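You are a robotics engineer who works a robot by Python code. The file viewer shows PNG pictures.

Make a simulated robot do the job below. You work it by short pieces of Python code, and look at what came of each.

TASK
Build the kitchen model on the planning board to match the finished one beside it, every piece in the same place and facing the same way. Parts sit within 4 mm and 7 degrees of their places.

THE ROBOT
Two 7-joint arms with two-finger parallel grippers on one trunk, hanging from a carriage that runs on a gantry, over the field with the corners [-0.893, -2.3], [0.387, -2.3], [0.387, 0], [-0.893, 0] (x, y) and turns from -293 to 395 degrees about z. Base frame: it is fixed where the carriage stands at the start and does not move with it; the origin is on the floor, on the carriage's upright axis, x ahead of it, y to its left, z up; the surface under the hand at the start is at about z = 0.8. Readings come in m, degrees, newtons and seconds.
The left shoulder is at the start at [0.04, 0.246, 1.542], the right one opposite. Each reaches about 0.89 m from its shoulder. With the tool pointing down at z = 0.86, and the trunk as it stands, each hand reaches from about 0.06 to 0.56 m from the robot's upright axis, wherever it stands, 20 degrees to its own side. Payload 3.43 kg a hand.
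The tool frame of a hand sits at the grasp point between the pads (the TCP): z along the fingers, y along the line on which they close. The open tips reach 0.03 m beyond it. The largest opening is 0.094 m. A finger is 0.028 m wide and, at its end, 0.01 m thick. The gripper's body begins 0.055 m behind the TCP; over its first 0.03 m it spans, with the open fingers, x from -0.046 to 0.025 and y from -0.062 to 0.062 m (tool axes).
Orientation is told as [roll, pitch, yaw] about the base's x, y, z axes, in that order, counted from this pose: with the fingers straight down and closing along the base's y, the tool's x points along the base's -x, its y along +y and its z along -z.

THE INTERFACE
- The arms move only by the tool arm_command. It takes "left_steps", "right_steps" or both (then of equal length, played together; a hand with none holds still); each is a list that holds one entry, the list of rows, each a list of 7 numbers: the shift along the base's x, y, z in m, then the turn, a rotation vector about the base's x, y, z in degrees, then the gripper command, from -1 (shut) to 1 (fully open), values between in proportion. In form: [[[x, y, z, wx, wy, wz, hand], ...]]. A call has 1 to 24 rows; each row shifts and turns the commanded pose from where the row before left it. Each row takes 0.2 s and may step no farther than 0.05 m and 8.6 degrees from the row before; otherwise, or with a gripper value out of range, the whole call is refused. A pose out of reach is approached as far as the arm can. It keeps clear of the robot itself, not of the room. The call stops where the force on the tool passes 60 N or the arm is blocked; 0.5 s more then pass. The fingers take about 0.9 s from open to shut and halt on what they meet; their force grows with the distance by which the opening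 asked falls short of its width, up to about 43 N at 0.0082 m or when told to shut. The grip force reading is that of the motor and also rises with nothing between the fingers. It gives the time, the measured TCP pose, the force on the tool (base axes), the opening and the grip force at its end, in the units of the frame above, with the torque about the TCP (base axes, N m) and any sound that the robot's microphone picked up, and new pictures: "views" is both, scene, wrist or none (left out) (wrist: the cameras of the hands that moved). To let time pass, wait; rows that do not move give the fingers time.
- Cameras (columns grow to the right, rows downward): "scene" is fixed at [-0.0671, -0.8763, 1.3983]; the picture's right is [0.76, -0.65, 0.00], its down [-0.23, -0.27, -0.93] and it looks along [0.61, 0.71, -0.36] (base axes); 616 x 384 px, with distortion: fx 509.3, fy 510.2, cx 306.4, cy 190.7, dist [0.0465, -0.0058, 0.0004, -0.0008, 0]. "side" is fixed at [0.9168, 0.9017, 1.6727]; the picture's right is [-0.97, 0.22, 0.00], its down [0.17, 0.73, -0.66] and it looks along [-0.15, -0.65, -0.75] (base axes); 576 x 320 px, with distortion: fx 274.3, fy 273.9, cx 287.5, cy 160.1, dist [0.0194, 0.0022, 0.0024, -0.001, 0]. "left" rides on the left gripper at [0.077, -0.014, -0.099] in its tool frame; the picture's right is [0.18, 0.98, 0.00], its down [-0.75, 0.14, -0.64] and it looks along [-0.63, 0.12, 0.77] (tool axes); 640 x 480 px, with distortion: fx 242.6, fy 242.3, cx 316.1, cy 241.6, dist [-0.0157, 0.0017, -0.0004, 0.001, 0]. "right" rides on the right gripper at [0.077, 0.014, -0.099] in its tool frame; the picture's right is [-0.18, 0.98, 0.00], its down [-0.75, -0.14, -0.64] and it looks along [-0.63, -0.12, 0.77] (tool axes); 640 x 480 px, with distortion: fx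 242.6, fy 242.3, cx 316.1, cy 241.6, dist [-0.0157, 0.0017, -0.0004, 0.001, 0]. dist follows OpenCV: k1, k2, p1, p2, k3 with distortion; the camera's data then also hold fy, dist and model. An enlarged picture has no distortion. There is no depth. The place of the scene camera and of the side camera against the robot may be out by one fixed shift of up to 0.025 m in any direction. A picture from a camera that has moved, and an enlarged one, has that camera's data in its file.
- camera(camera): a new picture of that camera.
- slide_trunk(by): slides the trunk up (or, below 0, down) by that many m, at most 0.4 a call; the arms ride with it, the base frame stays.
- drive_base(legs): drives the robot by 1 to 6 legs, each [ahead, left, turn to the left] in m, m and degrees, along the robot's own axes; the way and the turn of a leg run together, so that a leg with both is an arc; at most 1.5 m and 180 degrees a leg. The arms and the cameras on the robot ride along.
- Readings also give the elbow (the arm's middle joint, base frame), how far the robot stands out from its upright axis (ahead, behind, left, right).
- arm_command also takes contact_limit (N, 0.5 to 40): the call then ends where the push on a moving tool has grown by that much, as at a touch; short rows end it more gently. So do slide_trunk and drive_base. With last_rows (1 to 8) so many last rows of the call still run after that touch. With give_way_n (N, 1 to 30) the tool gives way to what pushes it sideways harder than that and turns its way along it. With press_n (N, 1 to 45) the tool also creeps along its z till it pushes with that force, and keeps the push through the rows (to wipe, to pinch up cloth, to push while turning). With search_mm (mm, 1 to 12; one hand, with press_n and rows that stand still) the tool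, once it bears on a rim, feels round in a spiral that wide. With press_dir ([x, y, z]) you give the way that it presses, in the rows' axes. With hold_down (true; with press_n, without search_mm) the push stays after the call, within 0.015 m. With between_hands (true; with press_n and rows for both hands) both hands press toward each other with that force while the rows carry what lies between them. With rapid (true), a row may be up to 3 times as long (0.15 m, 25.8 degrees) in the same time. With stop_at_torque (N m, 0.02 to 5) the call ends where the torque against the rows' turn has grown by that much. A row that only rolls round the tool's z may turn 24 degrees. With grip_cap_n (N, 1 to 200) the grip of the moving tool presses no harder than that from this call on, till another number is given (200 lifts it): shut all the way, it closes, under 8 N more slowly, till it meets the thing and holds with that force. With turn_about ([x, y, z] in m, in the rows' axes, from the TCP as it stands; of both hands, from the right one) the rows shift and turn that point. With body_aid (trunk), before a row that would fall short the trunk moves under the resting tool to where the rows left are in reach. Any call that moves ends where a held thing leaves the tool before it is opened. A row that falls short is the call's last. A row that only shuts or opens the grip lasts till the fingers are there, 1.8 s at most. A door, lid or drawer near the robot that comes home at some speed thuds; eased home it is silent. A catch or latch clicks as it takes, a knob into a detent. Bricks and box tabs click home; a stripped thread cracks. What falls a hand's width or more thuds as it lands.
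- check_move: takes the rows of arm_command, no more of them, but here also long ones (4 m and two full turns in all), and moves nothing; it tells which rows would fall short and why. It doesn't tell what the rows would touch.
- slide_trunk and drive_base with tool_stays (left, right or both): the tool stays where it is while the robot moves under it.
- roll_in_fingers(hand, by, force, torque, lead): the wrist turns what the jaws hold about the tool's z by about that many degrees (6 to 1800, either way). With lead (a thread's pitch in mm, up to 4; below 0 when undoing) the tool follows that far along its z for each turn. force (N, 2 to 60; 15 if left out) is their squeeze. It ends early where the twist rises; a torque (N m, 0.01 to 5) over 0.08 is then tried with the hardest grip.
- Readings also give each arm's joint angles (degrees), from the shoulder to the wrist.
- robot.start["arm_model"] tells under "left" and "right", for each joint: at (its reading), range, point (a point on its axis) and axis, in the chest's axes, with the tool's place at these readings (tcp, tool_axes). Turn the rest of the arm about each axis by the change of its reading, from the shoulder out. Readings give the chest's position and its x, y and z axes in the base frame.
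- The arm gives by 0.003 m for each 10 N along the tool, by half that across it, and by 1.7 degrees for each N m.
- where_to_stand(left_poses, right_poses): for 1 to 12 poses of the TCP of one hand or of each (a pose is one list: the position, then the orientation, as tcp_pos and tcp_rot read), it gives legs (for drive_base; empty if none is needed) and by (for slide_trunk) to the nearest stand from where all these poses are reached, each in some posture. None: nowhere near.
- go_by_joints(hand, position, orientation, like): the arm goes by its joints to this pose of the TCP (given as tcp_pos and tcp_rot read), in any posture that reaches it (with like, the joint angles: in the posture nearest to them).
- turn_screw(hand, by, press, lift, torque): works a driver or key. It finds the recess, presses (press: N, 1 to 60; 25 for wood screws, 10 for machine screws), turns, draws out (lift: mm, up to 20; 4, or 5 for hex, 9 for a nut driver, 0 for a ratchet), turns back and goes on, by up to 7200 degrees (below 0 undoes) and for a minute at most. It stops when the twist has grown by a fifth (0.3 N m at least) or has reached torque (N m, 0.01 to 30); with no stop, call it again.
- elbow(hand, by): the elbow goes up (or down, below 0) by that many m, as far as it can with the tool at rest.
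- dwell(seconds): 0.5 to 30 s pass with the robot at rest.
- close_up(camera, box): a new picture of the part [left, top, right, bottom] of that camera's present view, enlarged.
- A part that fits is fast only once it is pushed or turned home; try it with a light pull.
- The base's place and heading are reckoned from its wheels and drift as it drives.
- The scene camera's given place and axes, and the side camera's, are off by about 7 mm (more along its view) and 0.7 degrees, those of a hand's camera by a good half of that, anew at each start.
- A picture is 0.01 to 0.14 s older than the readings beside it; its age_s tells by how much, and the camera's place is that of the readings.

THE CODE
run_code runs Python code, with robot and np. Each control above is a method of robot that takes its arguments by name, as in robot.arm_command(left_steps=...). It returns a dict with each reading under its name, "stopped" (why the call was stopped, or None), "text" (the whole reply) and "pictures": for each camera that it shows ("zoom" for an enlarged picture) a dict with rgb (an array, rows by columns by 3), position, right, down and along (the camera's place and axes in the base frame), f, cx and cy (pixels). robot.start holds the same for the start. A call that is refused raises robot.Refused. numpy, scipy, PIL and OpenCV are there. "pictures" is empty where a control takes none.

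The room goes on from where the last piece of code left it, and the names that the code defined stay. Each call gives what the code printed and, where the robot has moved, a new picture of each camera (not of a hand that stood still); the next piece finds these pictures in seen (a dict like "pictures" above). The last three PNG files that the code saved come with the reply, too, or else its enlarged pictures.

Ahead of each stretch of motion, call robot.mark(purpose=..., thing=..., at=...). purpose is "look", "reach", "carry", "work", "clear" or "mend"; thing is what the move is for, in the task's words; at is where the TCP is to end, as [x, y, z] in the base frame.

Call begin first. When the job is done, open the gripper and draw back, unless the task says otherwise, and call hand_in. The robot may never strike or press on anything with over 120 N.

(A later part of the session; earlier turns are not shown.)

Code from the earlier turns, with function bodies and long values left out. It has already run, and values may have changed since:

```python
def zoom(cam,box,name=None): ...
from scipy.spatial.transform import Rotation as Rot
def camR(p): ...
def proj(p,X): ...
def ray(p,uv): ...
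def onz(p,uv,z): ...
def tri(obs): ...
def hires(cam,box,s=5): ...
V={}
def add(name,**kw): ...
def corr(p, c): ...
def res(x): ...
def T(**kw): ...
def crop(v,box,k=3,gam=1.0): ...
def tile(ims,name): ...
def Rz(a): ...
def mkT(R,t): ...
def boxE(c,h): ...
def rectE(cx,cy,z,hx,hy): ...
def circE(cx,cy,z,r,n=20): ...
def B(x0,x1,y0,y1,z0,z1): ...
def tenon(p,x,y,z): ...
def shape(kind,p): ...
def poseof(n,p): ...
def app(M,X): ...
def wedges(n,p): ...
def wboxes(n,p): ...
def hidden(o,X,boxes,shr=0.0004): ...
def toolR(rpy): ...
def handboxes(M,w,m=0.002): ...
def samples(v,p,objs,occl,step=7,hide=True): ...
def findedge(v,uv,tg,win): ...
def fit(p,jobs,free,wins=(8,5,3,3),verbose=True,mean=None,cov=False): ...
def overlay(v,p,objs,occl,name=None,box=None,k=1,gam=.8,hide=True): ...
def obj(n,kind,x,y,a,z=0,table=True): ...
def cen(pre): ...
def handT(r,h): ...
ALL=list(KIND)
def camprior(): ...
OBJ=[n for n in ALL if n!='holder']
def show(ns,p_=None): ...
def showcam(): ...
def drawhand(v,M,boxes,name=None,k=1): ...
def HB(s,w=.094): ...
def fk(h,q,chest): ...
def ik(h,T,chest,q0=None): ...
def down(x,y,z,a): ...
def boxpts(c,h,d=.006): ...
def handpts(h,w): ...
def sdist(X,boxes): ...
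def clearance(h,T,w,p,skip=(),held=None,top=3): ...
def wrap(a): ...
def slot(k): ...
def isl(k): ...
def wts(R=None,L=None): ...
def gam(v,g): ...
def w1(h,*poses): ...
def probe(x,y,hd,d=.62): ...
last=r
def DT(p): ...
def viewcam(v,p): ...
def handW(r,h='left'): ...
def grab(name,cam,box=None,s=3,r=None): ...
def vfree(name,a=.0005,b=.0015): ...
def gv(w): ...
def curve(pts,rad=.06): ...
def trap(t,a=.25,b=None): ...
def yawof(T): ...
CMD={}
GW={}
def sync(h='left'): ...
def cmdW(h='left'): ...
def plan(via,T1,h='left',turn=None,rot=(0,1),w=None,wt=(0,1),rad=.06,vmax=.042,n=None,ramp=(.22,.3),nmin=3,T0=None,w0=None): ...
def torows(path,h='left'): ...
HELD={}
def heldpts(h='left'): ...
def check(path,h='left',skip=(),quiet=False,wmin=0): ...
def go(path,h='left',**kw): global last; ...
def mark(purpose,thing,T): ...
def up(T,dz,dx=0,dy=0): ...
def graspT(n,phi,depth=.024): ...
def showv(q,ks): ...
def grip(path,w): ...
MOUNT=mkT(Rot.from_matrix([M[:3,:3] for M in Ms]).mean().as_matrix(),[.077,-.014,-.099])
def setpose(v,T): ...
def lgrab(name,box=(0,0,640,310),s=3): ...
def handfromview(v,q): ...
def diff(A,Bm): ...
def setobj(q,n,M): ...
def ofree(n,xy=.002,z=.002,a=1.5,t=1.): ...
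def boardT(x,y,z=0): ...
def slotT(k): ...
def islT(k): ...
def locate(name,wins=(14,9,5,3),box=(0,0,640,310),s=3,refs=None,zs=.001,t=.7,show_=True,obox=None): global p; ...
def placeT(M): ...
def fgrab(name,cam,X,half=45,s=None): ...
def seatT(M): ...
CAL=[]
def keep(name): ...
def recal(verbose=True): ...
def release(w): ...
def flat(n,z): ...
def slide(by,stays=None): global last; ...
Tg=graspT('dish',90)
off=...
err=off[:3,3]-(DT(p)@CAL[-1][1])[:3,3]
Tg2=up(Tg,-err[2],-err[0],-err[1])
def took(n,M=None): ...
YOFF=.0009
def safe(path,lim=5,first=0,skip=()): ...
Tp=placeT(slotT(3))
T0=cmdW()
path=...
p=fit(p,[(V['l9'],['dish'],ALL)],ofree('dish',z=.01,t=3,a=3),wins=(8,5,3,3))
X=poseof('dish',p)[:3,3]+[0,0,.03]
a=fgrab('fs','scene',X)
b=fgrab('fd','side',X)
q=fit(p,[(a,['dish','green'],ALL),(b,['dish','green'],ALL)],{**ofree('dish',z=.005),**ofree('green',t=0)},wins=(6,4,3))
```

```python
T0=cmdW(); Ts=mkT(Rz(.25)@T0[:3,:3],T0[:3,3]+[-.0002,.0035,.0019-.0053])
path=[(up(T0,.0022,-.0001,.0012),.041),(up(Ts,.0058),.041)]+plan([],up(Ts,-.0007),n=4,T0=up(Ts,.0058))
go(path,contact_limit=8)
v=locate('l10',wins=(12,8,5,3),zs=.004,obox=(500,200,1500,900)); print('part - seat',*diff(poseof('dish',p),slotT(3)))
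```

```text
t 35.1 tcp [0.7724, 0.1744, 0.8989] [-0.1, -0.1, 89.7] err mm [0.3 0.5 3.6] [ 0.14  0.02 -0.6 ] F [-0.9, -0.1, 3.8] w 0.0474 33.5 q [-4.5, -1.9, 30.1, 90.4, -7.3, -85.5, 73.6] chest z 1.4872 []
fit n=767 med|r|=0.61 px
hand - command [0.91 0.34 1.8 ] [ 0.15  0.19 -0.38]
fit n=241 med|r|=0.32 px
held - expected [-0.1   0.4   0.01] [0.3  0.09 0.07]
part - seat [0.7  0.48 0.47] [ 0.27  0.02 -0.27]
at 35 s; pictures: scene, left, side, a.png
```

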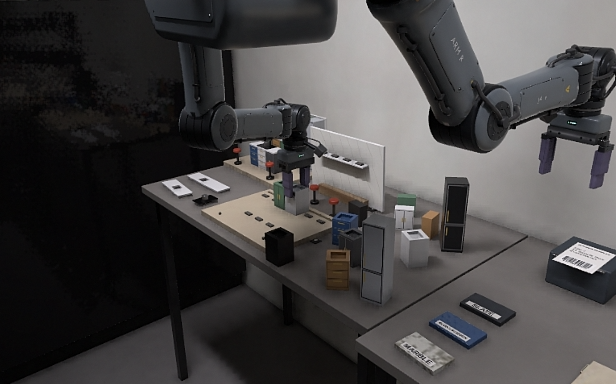

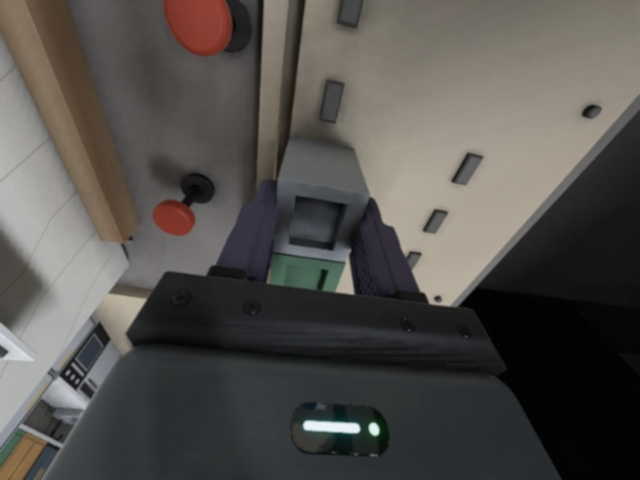

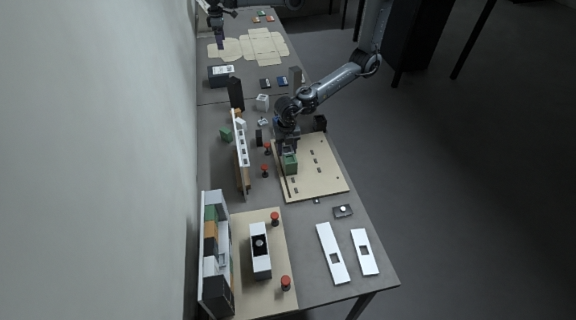

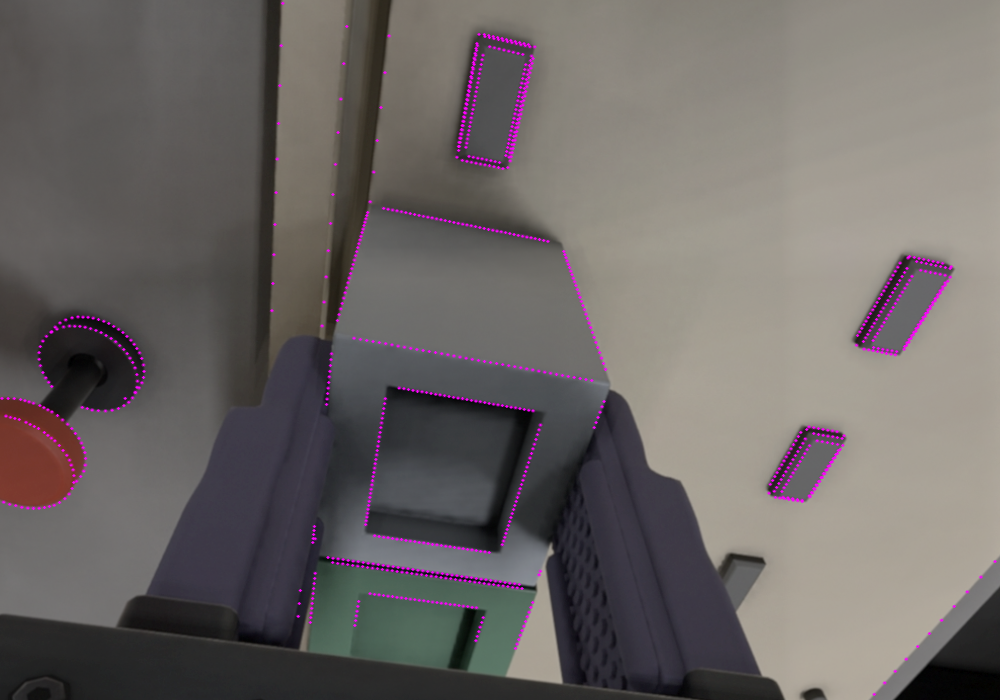

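```python
_check0=check
def check(path,h='left',skip=(),quiet=False,wmin=0): return _check0(path,h,skip,quiet,last['left_grip_width'] if h in HELD else 0)
def grip(path,w): return path+[(path[-1][0],w)]*2
rel=release(.064); flat('dish',p['board.z'])
T0=cmdW(); Tg=graspT('oven',-90); print(Tg[:3,3],yawof(Tg))
path=plan([T0[:3,3]+[0,0,.05],Tg[:3,3]+[0,0,.065]],Tg,rad=[.04,.045],w0=.064,vmax=.042)
if safe(path,6):
    mark('clear','dishwasher',T0); go(rel)
    mark('reach','oven',Tg); go(grip(path,.039)); took('oven')
    v=locate('l11',wins=(12,8,5,3),zs=.002); keep('l11'); print(HELD['left'][1])
```

```text
[0.5782 0.0041 0.8766] 90.65977963429009
11 rows: dish 8; dish 6; dish 21; dish 29; dish 42; oven 48; oven 42; oven 30; oven 8; oven 8; oven 8;
every row is in reach
t 36.3 tcp [0.7724, 0.1742, 0.8989] [-0.1, -0.1, 89.7] err mm [0.3 0.3 3.6] [ 0.14  0.02 -0.6 ] F [0.7, 0.1, -0.4] w 0.0642 0.1 q [-4.6, -1.9, 30.0, 90.5, -7.2, -85.4, 73.6] chest z 1.4871 []
t 40.0 tcp [0.5798, 0.0019, 0.8774] [0.3, 0.0, 90.8] err mm [ 0.9 -0.5  1.3] [-0.    0.3  -0.15] F [-1.1, -0.5, 0.2] w 0.0474 34.1 q [-39.4, 2.4, -4.8, 111.8, 3.5, -72.7, 99.5] chest z 1.4873 []
fit n=386 med|r|=0.28 px
hand - command [1.08 0.13 0.66] [-0.02  0.25  0.  ]
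fit n=260 med|r|=0.49 px
held - expected [ 0.29 -0.34 -1.06] [-0.54 -0.23 -0.44]
[[-0.0078  0.9999 -0.0095  0.0003]
 [ 1.      0.0078  0.0039  0.0006]
 [ 0.004  -0.0095 -0.9999  0.0784]
 [ 0.      0.      0.      1.    ]]
at 40 s; pictures: scene, left, side, a.png
```

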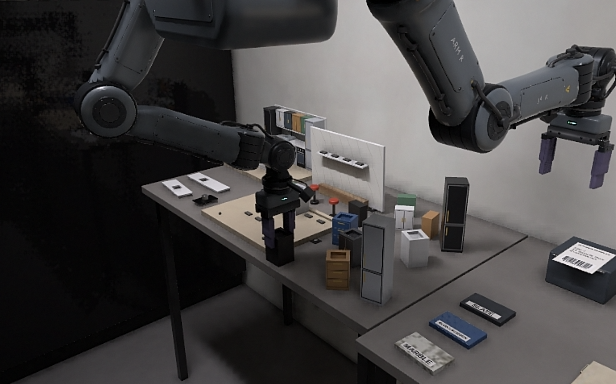

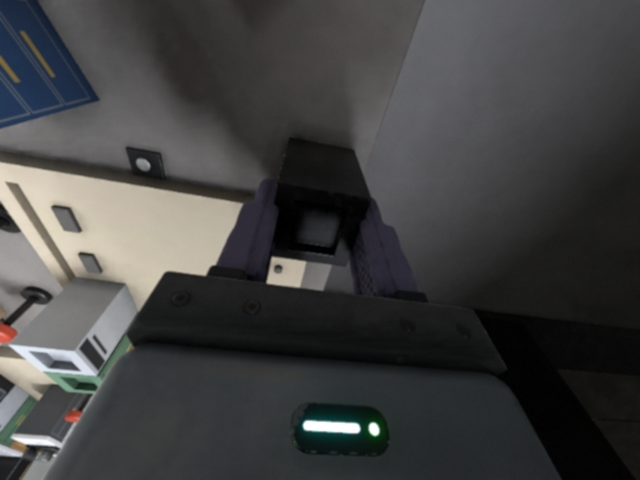

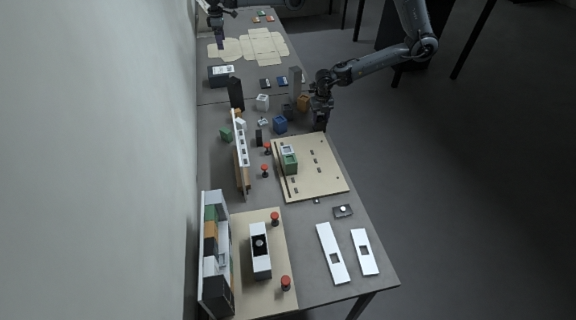

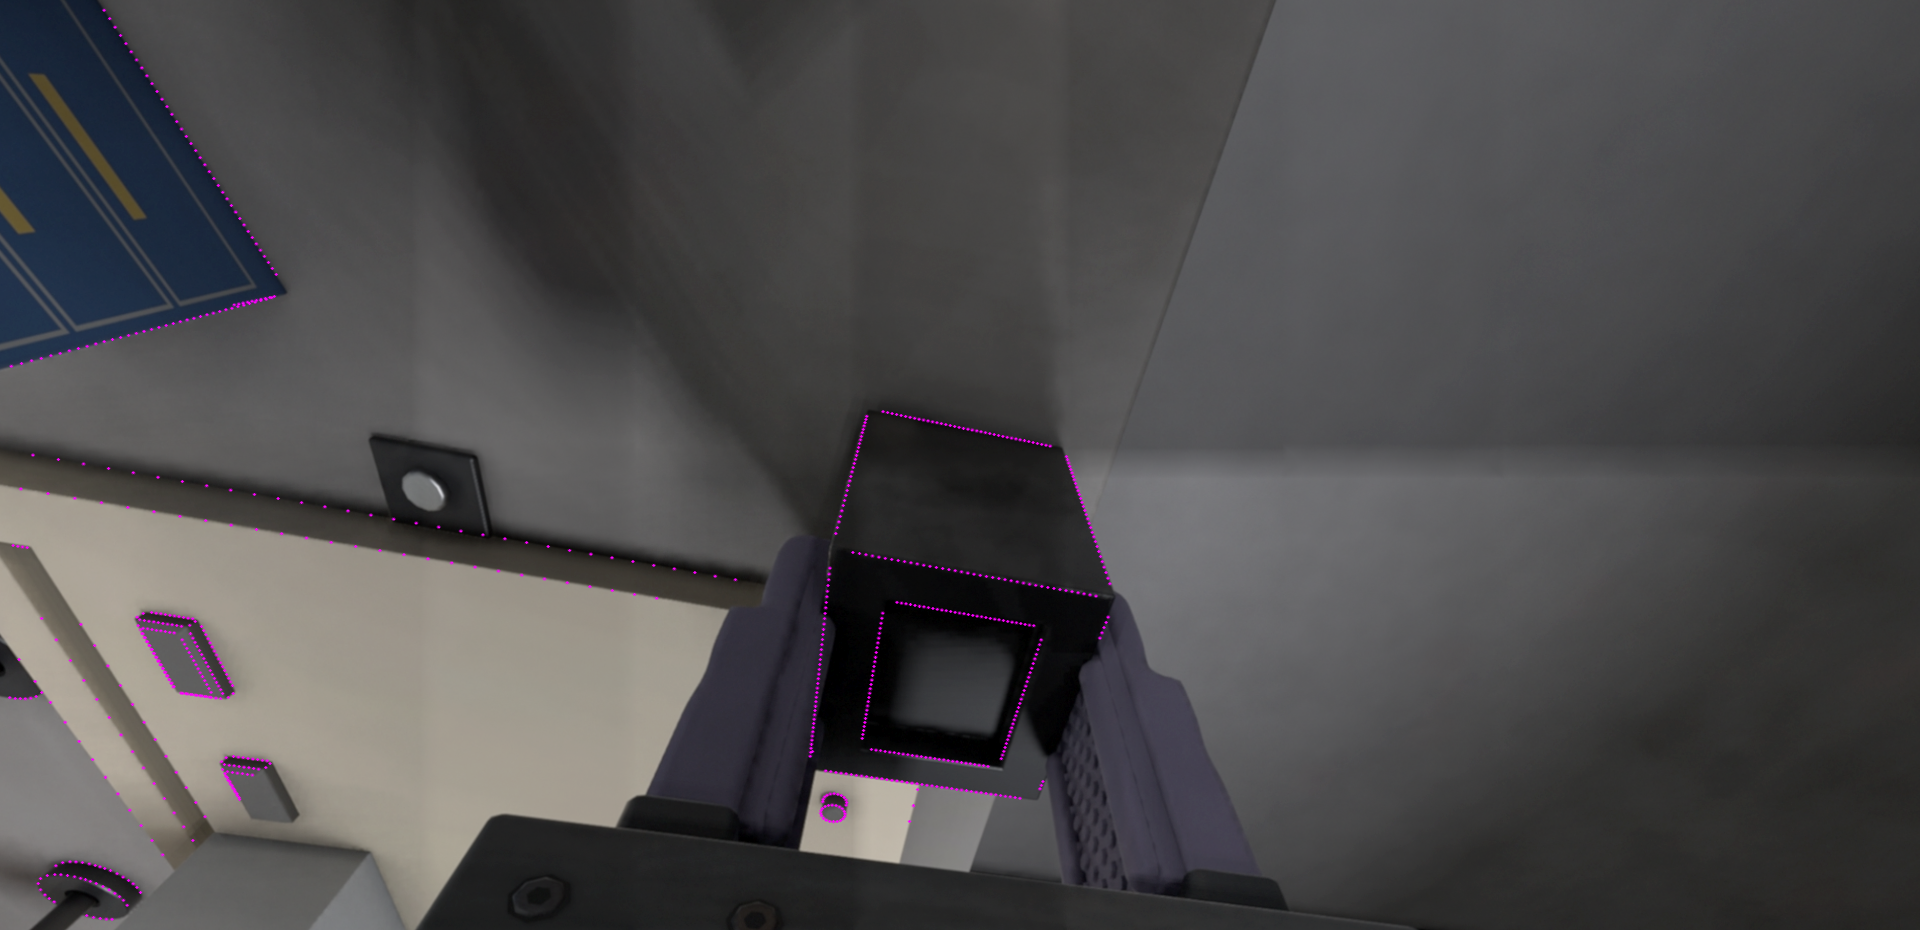

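```python
def standing(name,z=None):
    global p
    n=HELD['left'][0]; flat(n,p['zt'] if z is None else z); f=ofree(n,t=0); f.pop(n+'.z')
    p=fit(p,[(V[name],[n],ALL)],f,wins=(6,4,3)); HELD['left']=(n,np.linalg.inv(V[name]['H'])@poseof(n,p)); print(HELD['left'][1][:3])
standing('l11')
Tp=placeT(slotT(2)); T0=cmdW()
path=plan([T0[:3,3]+[0,0,.05],Tp[:3,3]+[-.015,-.035,.04]],up(Tp,.012,0,-.005),turn=-180,rad=[.035,.05],rot=(.04,.95),ramp=(.15,.3))
if safe(path,4,2):
    mark('carry','oven',Tp); go(path)
    v=locate('l12',wins=(12,8,5,3),t=.3); keep('l12'); print('part - seat',*diff(poseof('oven',p),slotT(2)))
```

```text
fit n=260 med|r|=0.65 px
[[-0.0042  1.      0.0003  0.0002]
 [ 1.      0.0042  0.0043  0.0004]
 [ 0.0043  0.0003 -1.      0.078 ]]
24 rows: table 0; board 2; board 0; board 9; board 21; board 30; board 34; board 35; board 36; board 36; board 36; board 37; board 37; board 38; board 37; board 33; board 30; dish 22; dish 15; dish 11; dish 8; dish 8; dish 7; dish 7;
every row is in reach
at 40 s; pictures: scene, side
```

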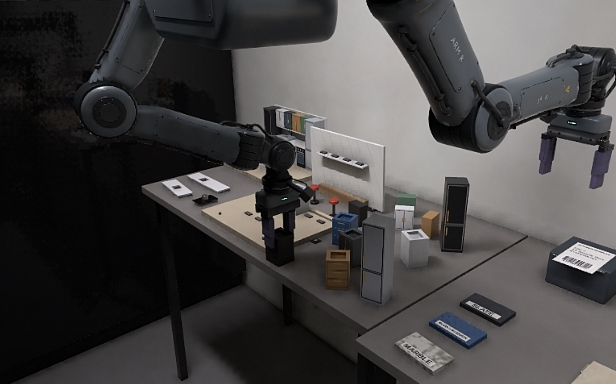

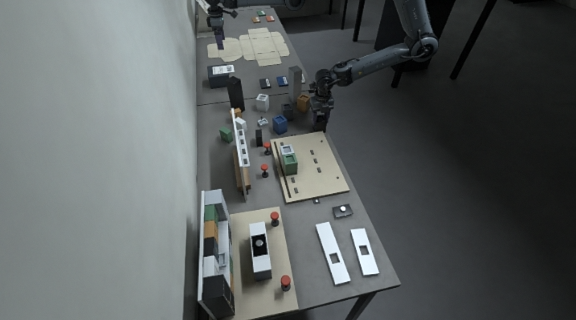

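```python
path=plan([T0[:3,3]+[0,-.008,.06],Tp[:3,3]+[-.015,-.035,.04]],up(Tp,.012,0,-.005),turn=-180,rad=[.03,.05],rot=(.083,1),ramp=(.05,.4))
if safe(path,4,2):
    mark('carry','oven',Tp); go(path)
    v=locate('l12',wins=(12,8,5,3),t=.3); keep('l12'); print('part - seat',*diff(poseof('oven',p),slotT(2)))
```

```text
24 rows: table 2; board 4; board 14; board 28; board 38; board 43; board 43; board 42; board 42; board 42; board 42; board 41; board 41; board 40; board 35; board 31; dish 24; dish 17; dish 11; dish 7; dish 4; dish 4; dish 5; dish 7;
every row is in reach
at 40 s; pictures: scene, side
```

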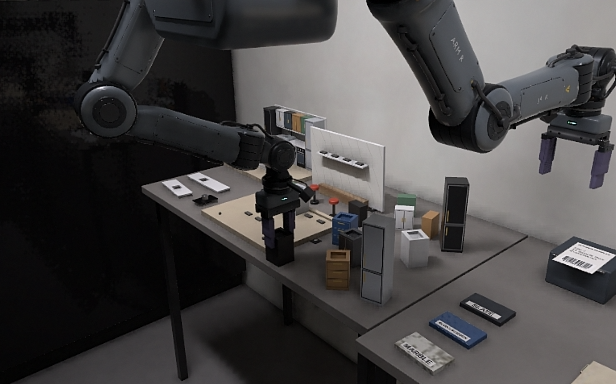

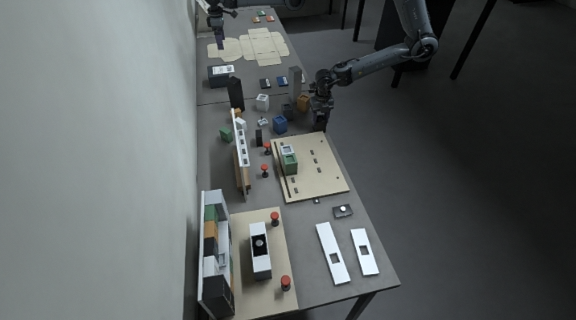

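```python
path=plan([T0[:3,3]+[0,-.008,.06],Tp[:3,3]+[-.012,-.04,.04]],up(Tp,.013,0,-.008),turn=-180,rad=[.03,.05],rot=(.083,1),ramp=(.05,.22))
if safe(path,6,2):
    mark('carry','oven',Tp); go(path)
    v=locate('l12',wins=(12,8,5,3),t=.3); keep('l12'); print('part - seat',*diff(poseof('oven',p),slotT(2)))
```

```text
24 rows: table 2; board 4; board 11; board 24; board 35; board 41; board 43; board 43; board 42; board 42; board 42; board 42; board 41; board 41; board 41; board 36; board 34; board 30; dish 24; dish 16; dish 11; dish 8; dish 8; board 8;
every row is in reach
t 45.3 tcp [0.7705, 0.1148, 0.9072] [-0.1, -0.1, -90.2] err mm [-0.4  0.1  1.9] [-0.12  0.35 -0.5 ] F [0.6, 0.3, -0.9] w 0.0474 34.3 q [-3.1, 7.5, 23.6, 87.0, -70.8, -81.4, -36.0] chest z 1.4894 []
fit n=954 med|r|=0.82 px
hand - command [-1.15  1.58  0.25] [-0.26  0.18  0.02]
fit n=207 med|r|=0.46 px
held - expected [ 0.3  -0.01  0.14] [-0.17  0.14  0.28]
part - seat [-1.09 -6.79 13.39] [-0.44  0.32  0.3 ]
at 45 s; pictures: scene, left, side, a.png
```

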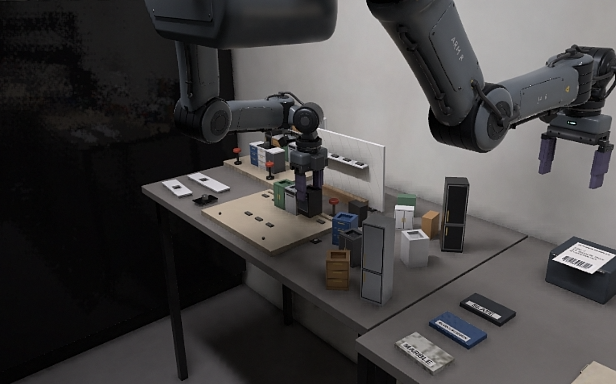

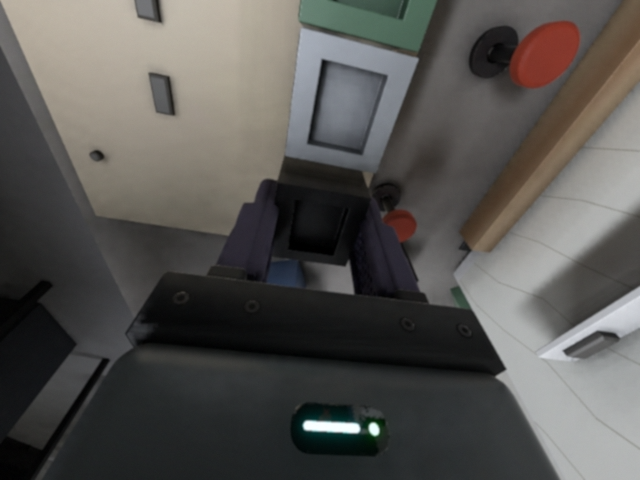

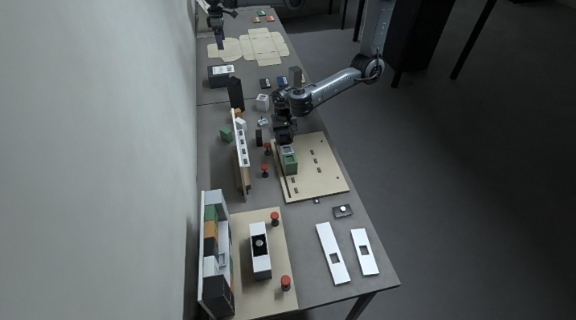

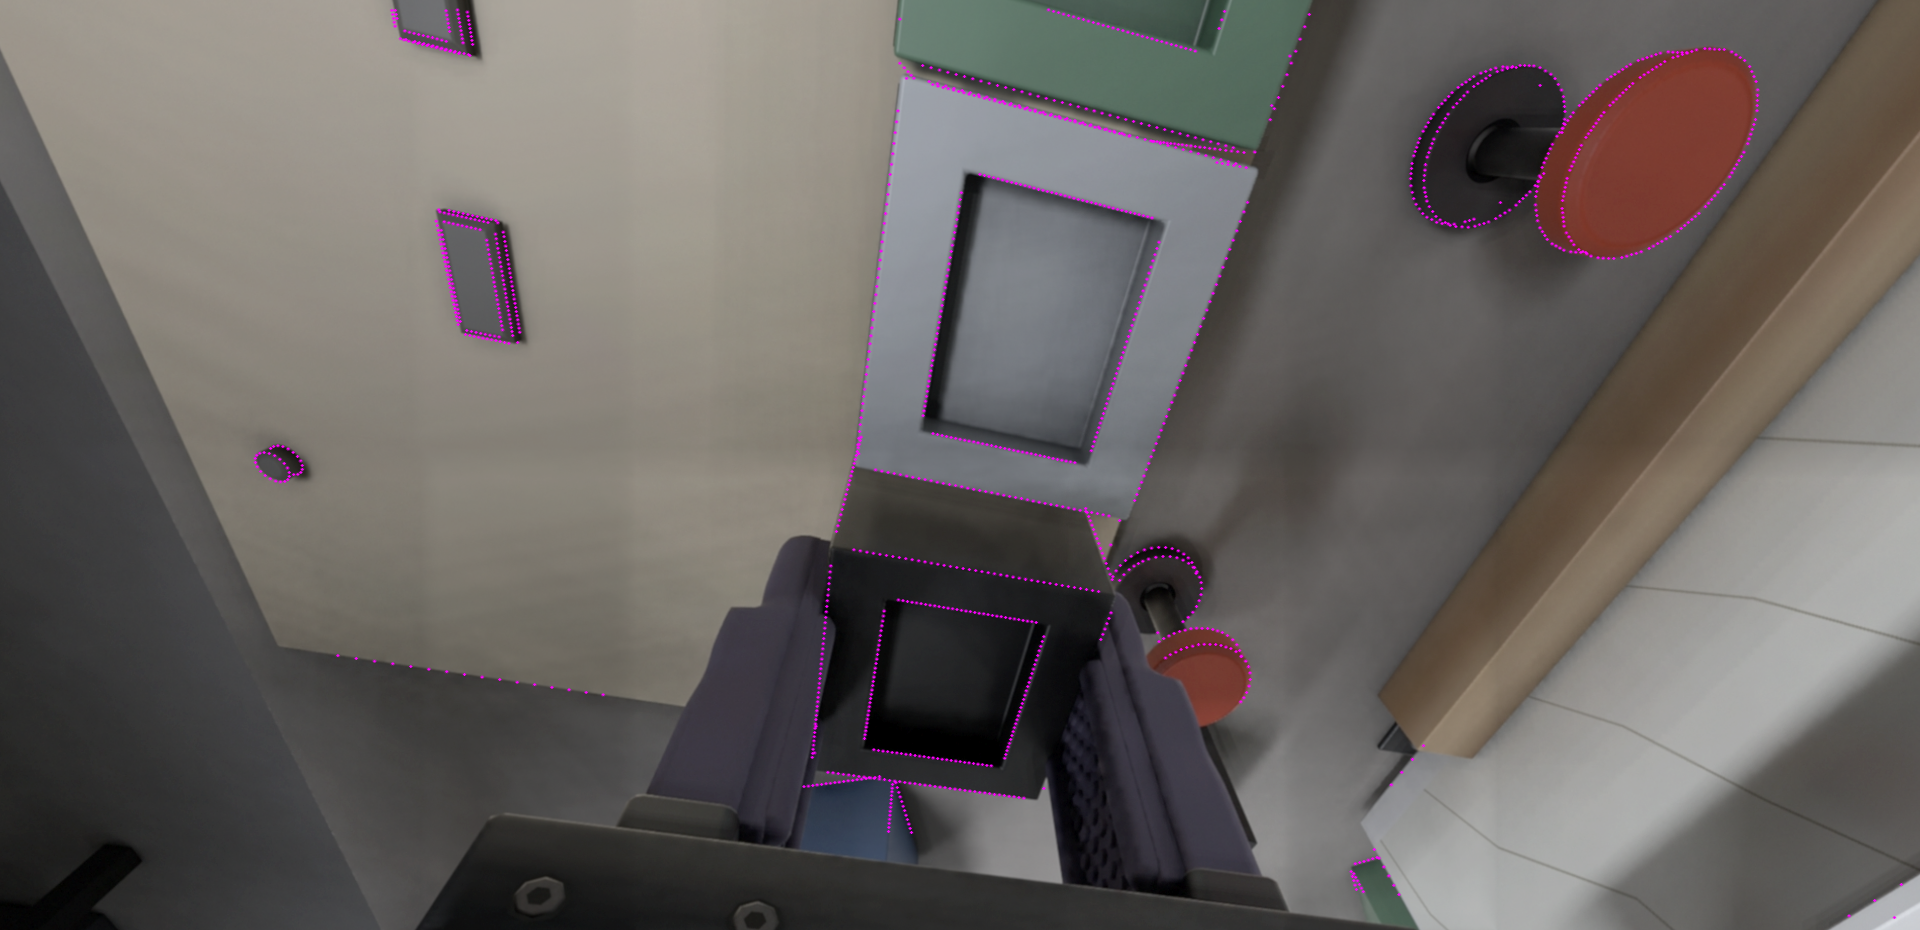

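```python
def refine(name,near=(),t=.4,zs=.001,fixed=True,pic=True,half=45,dz=.03,extra=None):
    global p
    n=HELD['left'][0] if 'left' in HELD else None; v=V[name]
    X=poseof(n or near[0],p)[:3,3]+[0,0,dz]; objs=([n] if n else [])+list(near)
    jobs=[(v,OBJ,ALL)]; f=vfree(name,.002,.004)
    if fixed:
        a=fgrab('fs','scene',X,half); b=fgrab('fd','side',X,half); jobs+=[(a,objs,ALL),(b,objs,ALL)]
    if n: f.update(ofree(n,z=zs,t=t))
    for k in near: f.update(ofree(k,xy=.001,z=.0003,a=1,t=0))
    f.update(extra or {})
    p=fit(p,jobs,f,wins=(6,4,3,3)); v['H']=handfromview(v,p); print('hand - command',*diff(v['H'],cmdW()))
    if n: HELD['left']=(n,np.linalg.inv(v['H'])@poseof(n,p))
    if pic and fixed: tile([overlay(a,p,OBJ,ALL,k=1.6),overlay(b,p,OBJ,ALL,k=1.4)],'b.png')
SEAT={'green':lambda:slotT(4),'dish':lambda:slotT(3),'oven':lambda:slotT(2),'orange':lambda:slotT(5),'fridge':lambda:slotT(1),'btall':lambda:slotT(6),'dgrey':lambda:islT(1),'white':lambda:islT(2),'blue':lambda:islT(3)}
def rep(*ns):
    for n in ns: print(n,'- seat',*diff(poseof(n,p),SEAT[n]()))
refine('l12',['dish','green']); rep('oven','dish','green'); CAL.pop(); keep('l12')
```

```text
fit n=1604 med|r|=0.43 px
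hand - command [-1.21  1.36  0.32] [-0.13  0.18  0.04]
oven - seat [-1.42 -6.89 13.5 ] [-0.37  0.53  0.13]
dish - seat [0.62 0.26 0.28] [ 0.   0.  -0.2]
green - seat [-0.46  0.6   0.17] [ 0.    0.   -0.01]
at 45 s; pictures: b.png
```

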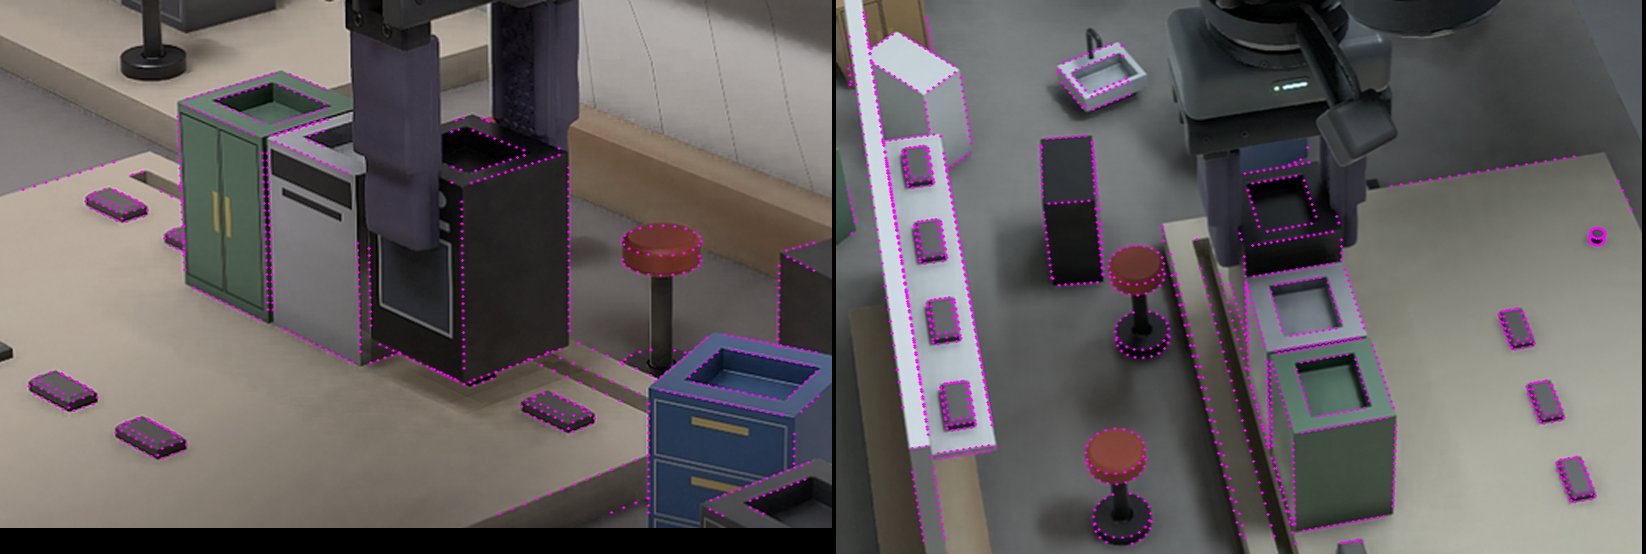

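```python
def setdown(M,hz=.0065,press=.0008,lim=8,n1=3,n2=4,bias=(0,0)):
    Ts=up(seatT(M),0,*bias); w=GW['left']; A=up(Ts,hz); T0=cmdW()
    p1=plan([],A,n=n1,ramp=(.1,.3)); 
    for i,(T,_) in enumerate(p1): T[2,3]=T0[2,3]+(A[2,3]-T0[2,3])*(i+1)/n1
    go(p1+plan([],up(Ts,-press),n=n2,T0=A,ramp=(.01,.5)),contact_limit=lim)
setdown(slotT(2))
v=locate('l13',wins=(12,8,5,3),t=.3,show_=False); refine('l13',['dish','green']); rep('oven','dish','green')
```

```text
t 46.9 tcp [0.7733, 0.1218, 0.894] [0.5, 0.4, -90.1] err mm [1.7 0.7 3. ] [ 0.02  0.27 -0.28] F [-1.0, 0.4, 4.6] w 0.0474 34.5 q [-4.5, 11.7, 18.7, 85.2, -64.9, -76.5, -37.1] chest z 1.4895 []
fit n=1013 med|r|=0.80 px
hand - command [-0.56  0.57  1.56] [-0.14  0.3  -0.12]
fit n=180 med|r|=0.16 px
held - expected [ 0.15 -0.41 -0.48] [ 0.08 -0.02  0.04]
fit n=1652 med|r|=0.44 px
hand - command [-0.54  0.62  1.63] [-0.18  0.32 -0.13]
oven - seat [ 0.46 -0.57  0.48] [ 0.31  0.19 -0.15]
dish - seat [0.64 0.34 0.5 ] [ 0.    0.   -0.22]
green - seat [-0.5   0.56  0.23] [0.   0.   0.28]
at 47 s; pictures: scene, left, side, b.png
```

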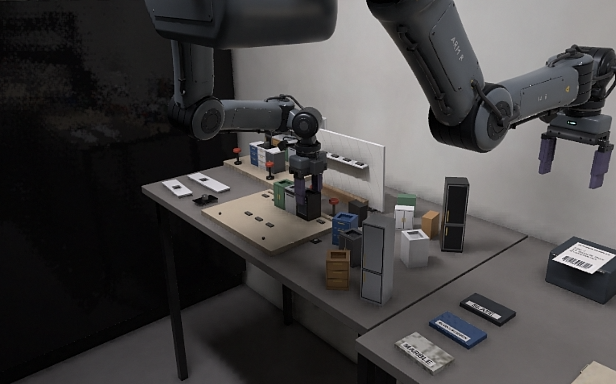

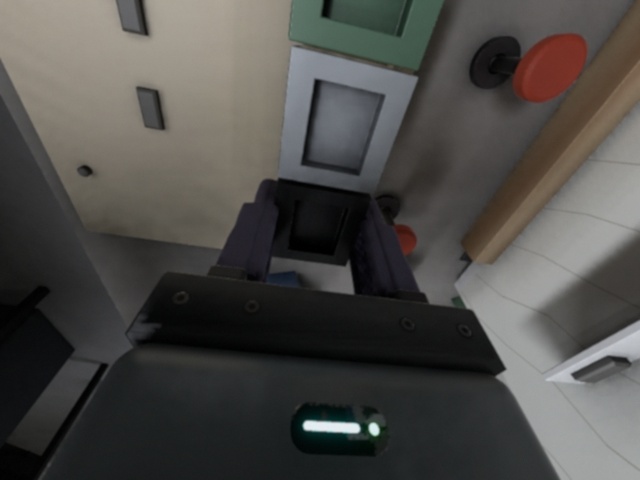

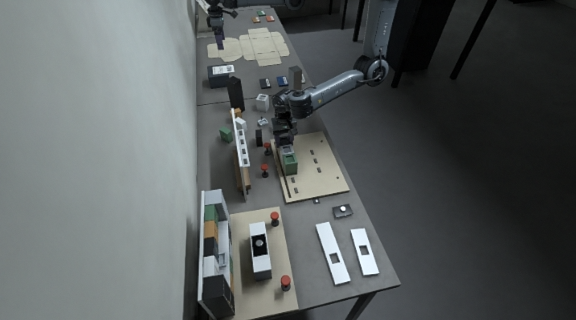

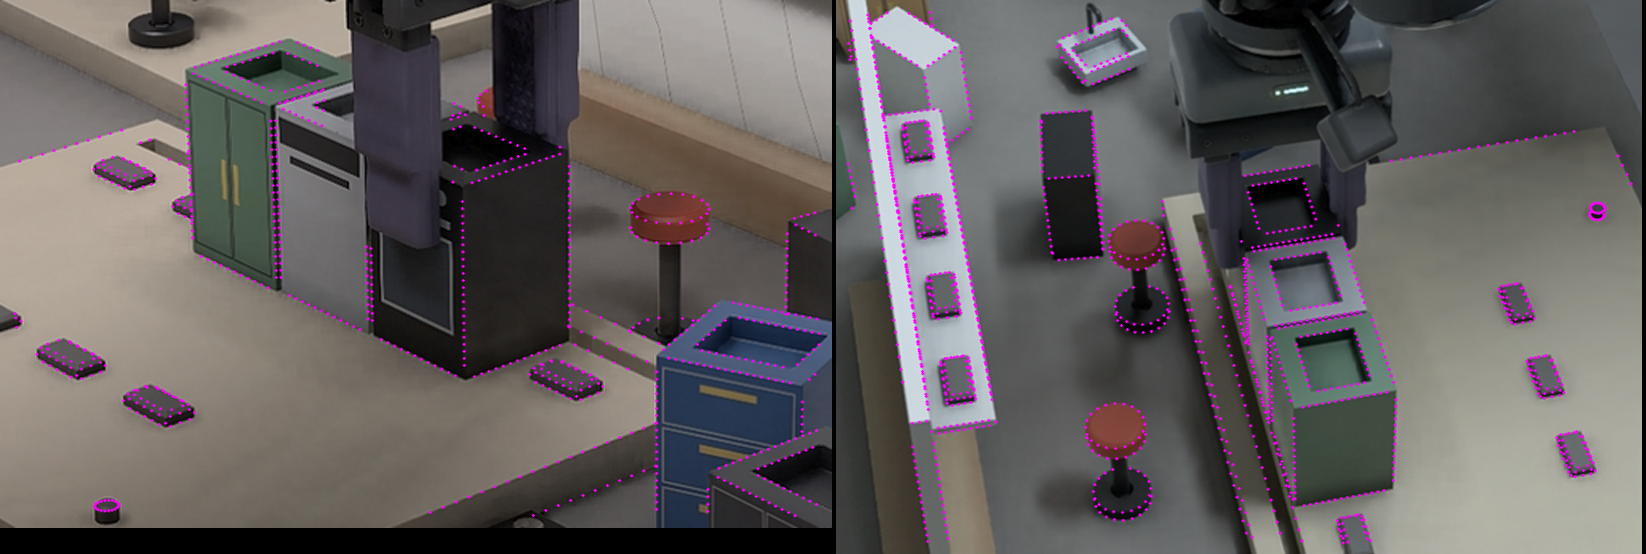

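```python
recal()
rel=release(.064); flat('oven',p['board.z']+.0003)
T0=cmdW(); Tg=graspT('orange',-90); print(Tg[:3,3],yawof(Tg))
path=plan([T0[:3,3]+[0,0,.055],Tg[:3,3]+[.0,.025,.075]],Tg,rad=[.04,.06],w0=.064,vmax=.042,rot=(.15,.75))
if safe(path,5):
    mark('clear','oven',T0); go(rel)
    mark('reach','orange drawer cabinet',Tg); go(grip(path,.039)); took('orange')
    v=locate('l14',wins=(12,8,5,3),zs=.002); keep('l14'); standing('l14')
```

```text
D [-0.0005  0.0015 -0.0034  0.0006] eye [-0.126  -1.1615 -3.7816] [ 0.2199  0.0588 -0.1708]
  l1 [0.98 0.03 1.1 ] -7 [ 0.26  0.8  -1.73 -0.    0.04  0.1 ]
  l2 [ 0.63 -0.07  0.92] -6 [ 0.53 -0.3  -0.44  0.05  0.    0.13]
  l3 [ 0.63 -0.07  0.88] -6 [0.54 0.9  0.12 0.23 0.02 0.  ]
  l4 [0.78 0.23 0.91] 90 [ 0.05 -0.7   0.31 -0.07  0.05 -0.09]
  l5 [0.77 0.23 0.9 ] 90 [-0.53 -0.4   0.85  0.06 -0.22 -0.11]
  l7 [ 0.84 -0.3   0.94] -44 [-0.78 -1.    0.28 -0.09  0.14 -0.01]
  l11 [0.58 0.   0.88] 91 [ 0.37  0.16  0.54 -0.03  0.24 -0.01]
  l12 [0.77 0.11 0.91] -90 [-0.43  0.53  0.2  -0.12  0.19  0.03]
[ 0.6075 -0.1659  0.8766] -45.974645400967546
14 rows: oven 8; oven 8; oven 14; oven 29; oven 36; blue 52; blue 49; blue 54; orange 50; orange 39; orange 16; orange 4; orange 6; orange 8;
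every row is in reach
at 47 s; pictures: scene, side
```

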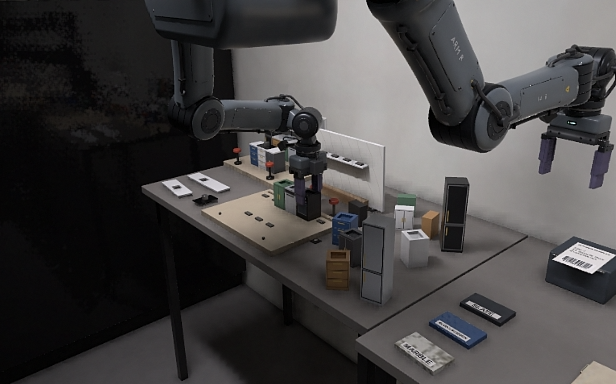

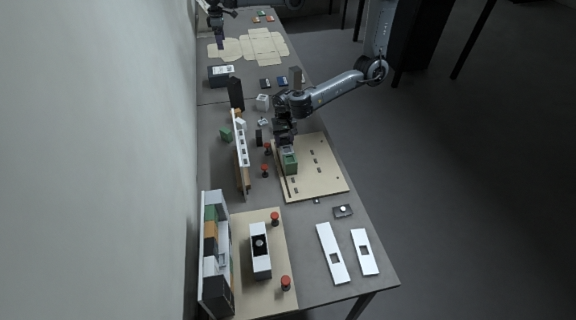

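```python
path=plan([T0[:3,3]+[0,0,.055],Tg[:3,3]+[0,0,.075]+.02*Tg[:3,0]],Tg,rad=[.04,.05],w0=.064,vmax=.042,rot=(.15,.75))
if safe(path,5):
    mark('clear','oven',T0); go(rel)
    mark('reach','orange drawer cabinet',Tg); go(grip(path,.039)); took('orange')
    v=locate('l14',wins=(12,8,5,3),zs=.002); keep('l14'); standing('l14')
```

```text
14 rows: oven 8; oven 8; oven 15; oven 30; oven 38; blue 52; blue 50; dgrey 57; orange 50; orange 44; orange 20; orange 8; orange 8; orange 8;
every row is in reach
t 48.2 tcp [0.7732, 0.1217, 0.8939] [0.5, 0.3, -90.1] err mm [1.6 0.6 2.9] [-0.08  0.27 -0.28] F [-0.2, -0.3, -0.5] w 0.0644 0.2 q [-4.4, 11.7, 18.8, 85.2, -65.1, -76.5, -37.1] chest z 1.4894 []
t 52.2 tcp [0.6095, -0.1663, 0.8792] [0.0, 0.2, -45.9] err mm [0.8 1.4 3.2] [ 0.14  0.14 -0.12] F [0.1, 0.2, 0.0] w 0.0476 34.2 q [-9.4, 16.6, -41.3, 98.9, -32.8, -79.3, 36.9] chest z 1.4899 []
fit n=478 med|r|=0.33 px
hand - command [0.22 0.7  1.73] [ 0.06 -0.03  0.02]
fit n=241 med|r|=0.43 px
held - expected [-0.23 -1.05 -1.74] [-0.33  0.36 -0.28]
fit n=240 med|r|=0.62 px
[[-0.001   1.      0.0003 -0.0006]
 [ 1.      0.001   0.0011  0.0005]
 [ 0.0011  0.0003 -1.      0.079 ]]
at 52 s; pictures: scene, left, side, a.png
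```

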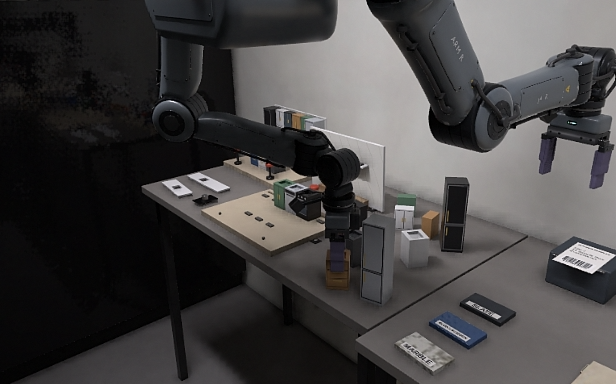

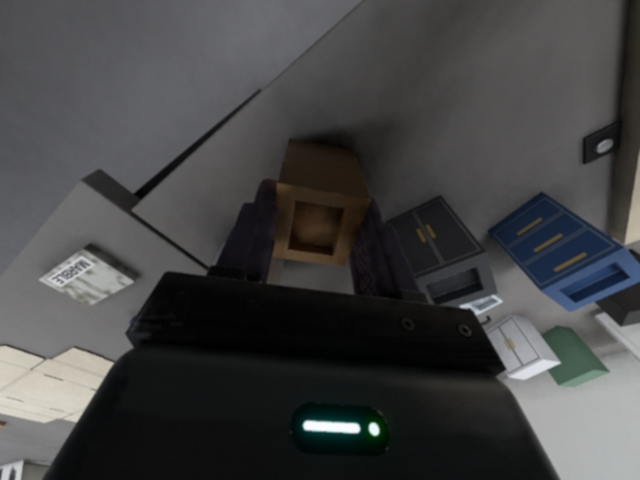

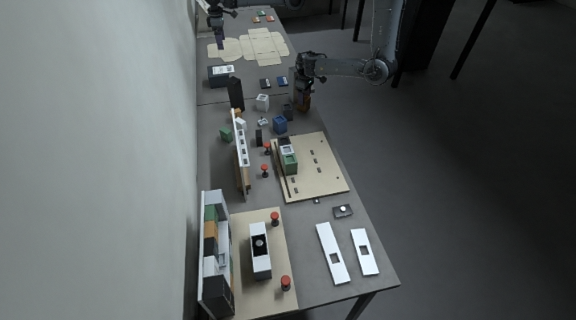

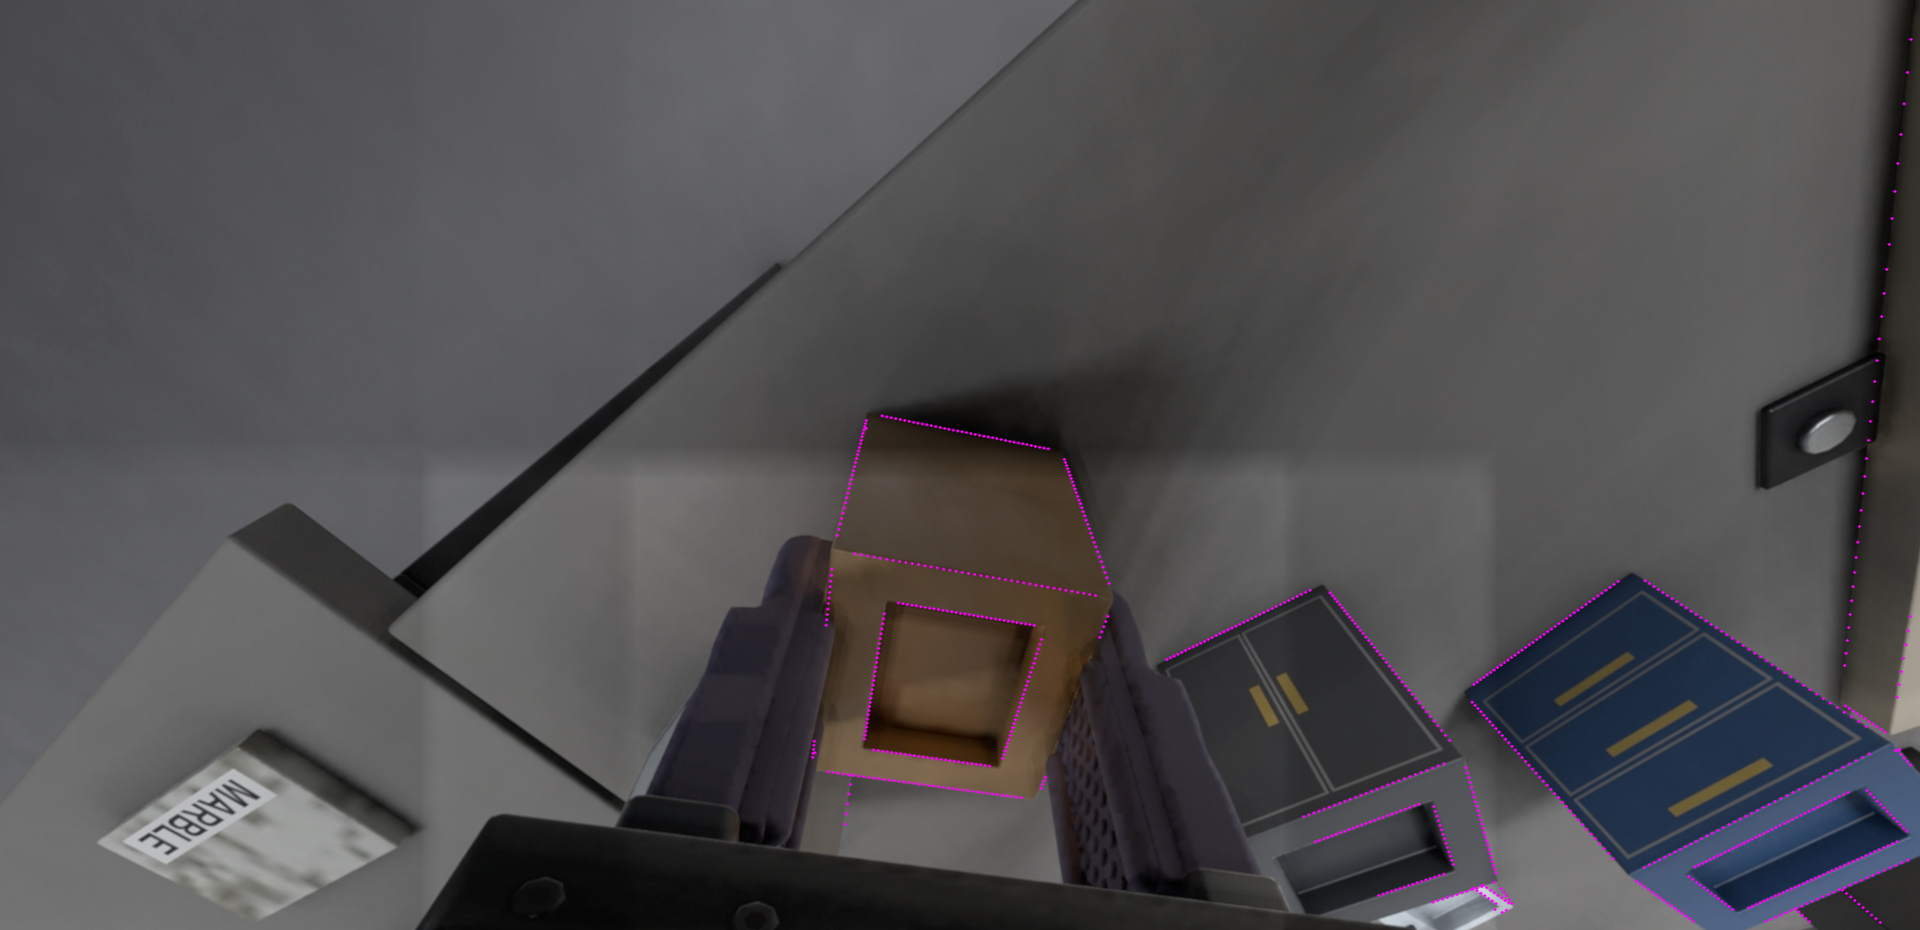

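```python
YOFF=.0005
Tp=placeT(slotT(5)); T0=cmdW()
path=plan([T0[:3,3]+[-.003,.006,.06],(.63,.12,.945),Tp[:3,3]+[-.03,.03,.04]],up(Tp,.012,0,.005),rad=[.04,.12,.04],rot=(.2,.7),vmax=.046,ramp=(.18,.3))
if safe(path,5,1):
    mark('carry','orange drawer cabinet',Tp); go(path)
    v=locate('l15',wins=(12,8,5,3),t=.4,zs=.003); refine('l15',['green']); keep('l15'); rep('orange','green')
```

```text
17 rows: table 2; fridge 12; fridge 24; dgrey 36; dgrey 36; board 48; board 48; board 44; board 44; board 43; board 41; green 21; green 1; green 7; green 14; green 8; green 6;
every row is in reach
at 52 s; pictures: scene, side
```

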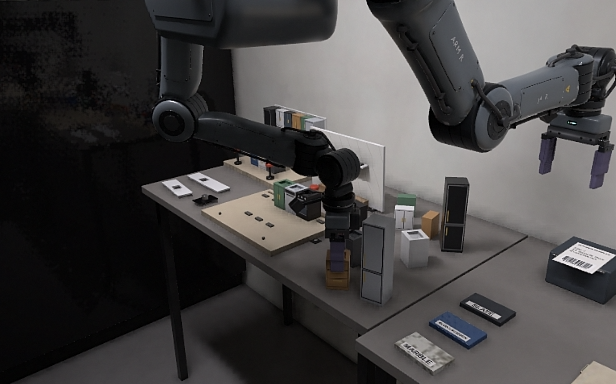

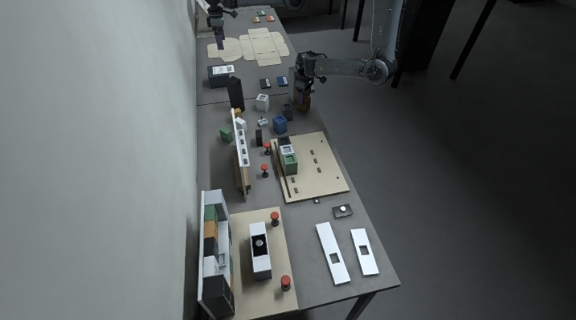

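```python
path=plan([T0[:3,3]+[-.003,.006,.06],Tp[:3,3]+[-.085,.03,.045]],up(Tp,.012,0,.006),rad=[.04,.06],rot=(.2,.7),vmax=.046,ramp=(.18,.3))
if safe(path,5,1):
    mark('carry','orange drawer cabinet',Tp); go(path)
    v=locate('l15',wins=(12,8,5,3),t=.4,zs=.003); refine('l15',['green']); keep('l15'); rep('orange','green')
```

```text
17 rows: table 2; fridge 12; fridge 25; dgrey 30; dgrey 30; board 44; board 44; board 43; board 39; board 39; board 40; board 39; green 24; green 17; green 11; green 8; green 7;
every row is in reach
t 57.5 tcp [0.7726, 0.2809, 0.9077] [0.0, 0.2, -90.2] err mm [ 1.3 -1.   2.3] [ 0.18  0.06 -0.22] F [-0.4, -1.0, 0.3] w 0.0476 34.3 q [2.9, 2.5, 42.5, 82.4, 4.3, -86.2, -130.2] chest z 1.4892 []
fit n=445 med|r|=0.52 px
hand - command [ 1.07 -1.82  0.97] [ 0.08  0.23 -0.1 ]
fit n=240 med|r|=0.30 px
held - expected [-0.69  0.38  0.55] [ 0.08  0.46 -0.21]
fit n=950 med|r|=0.38 px
hand - command [ 1.08 -1.86  0.92] [ 0.11  0.25 -0.1 ]
orange - seat [-0.05  4.64 13.33] [ 0.22  0.86 -0.39]
green - seat [-0.14  0.67  0.22] [ 0.    0.   -0.16]
at 57 s; pictures: scene, left, side, a.png, b.png
```

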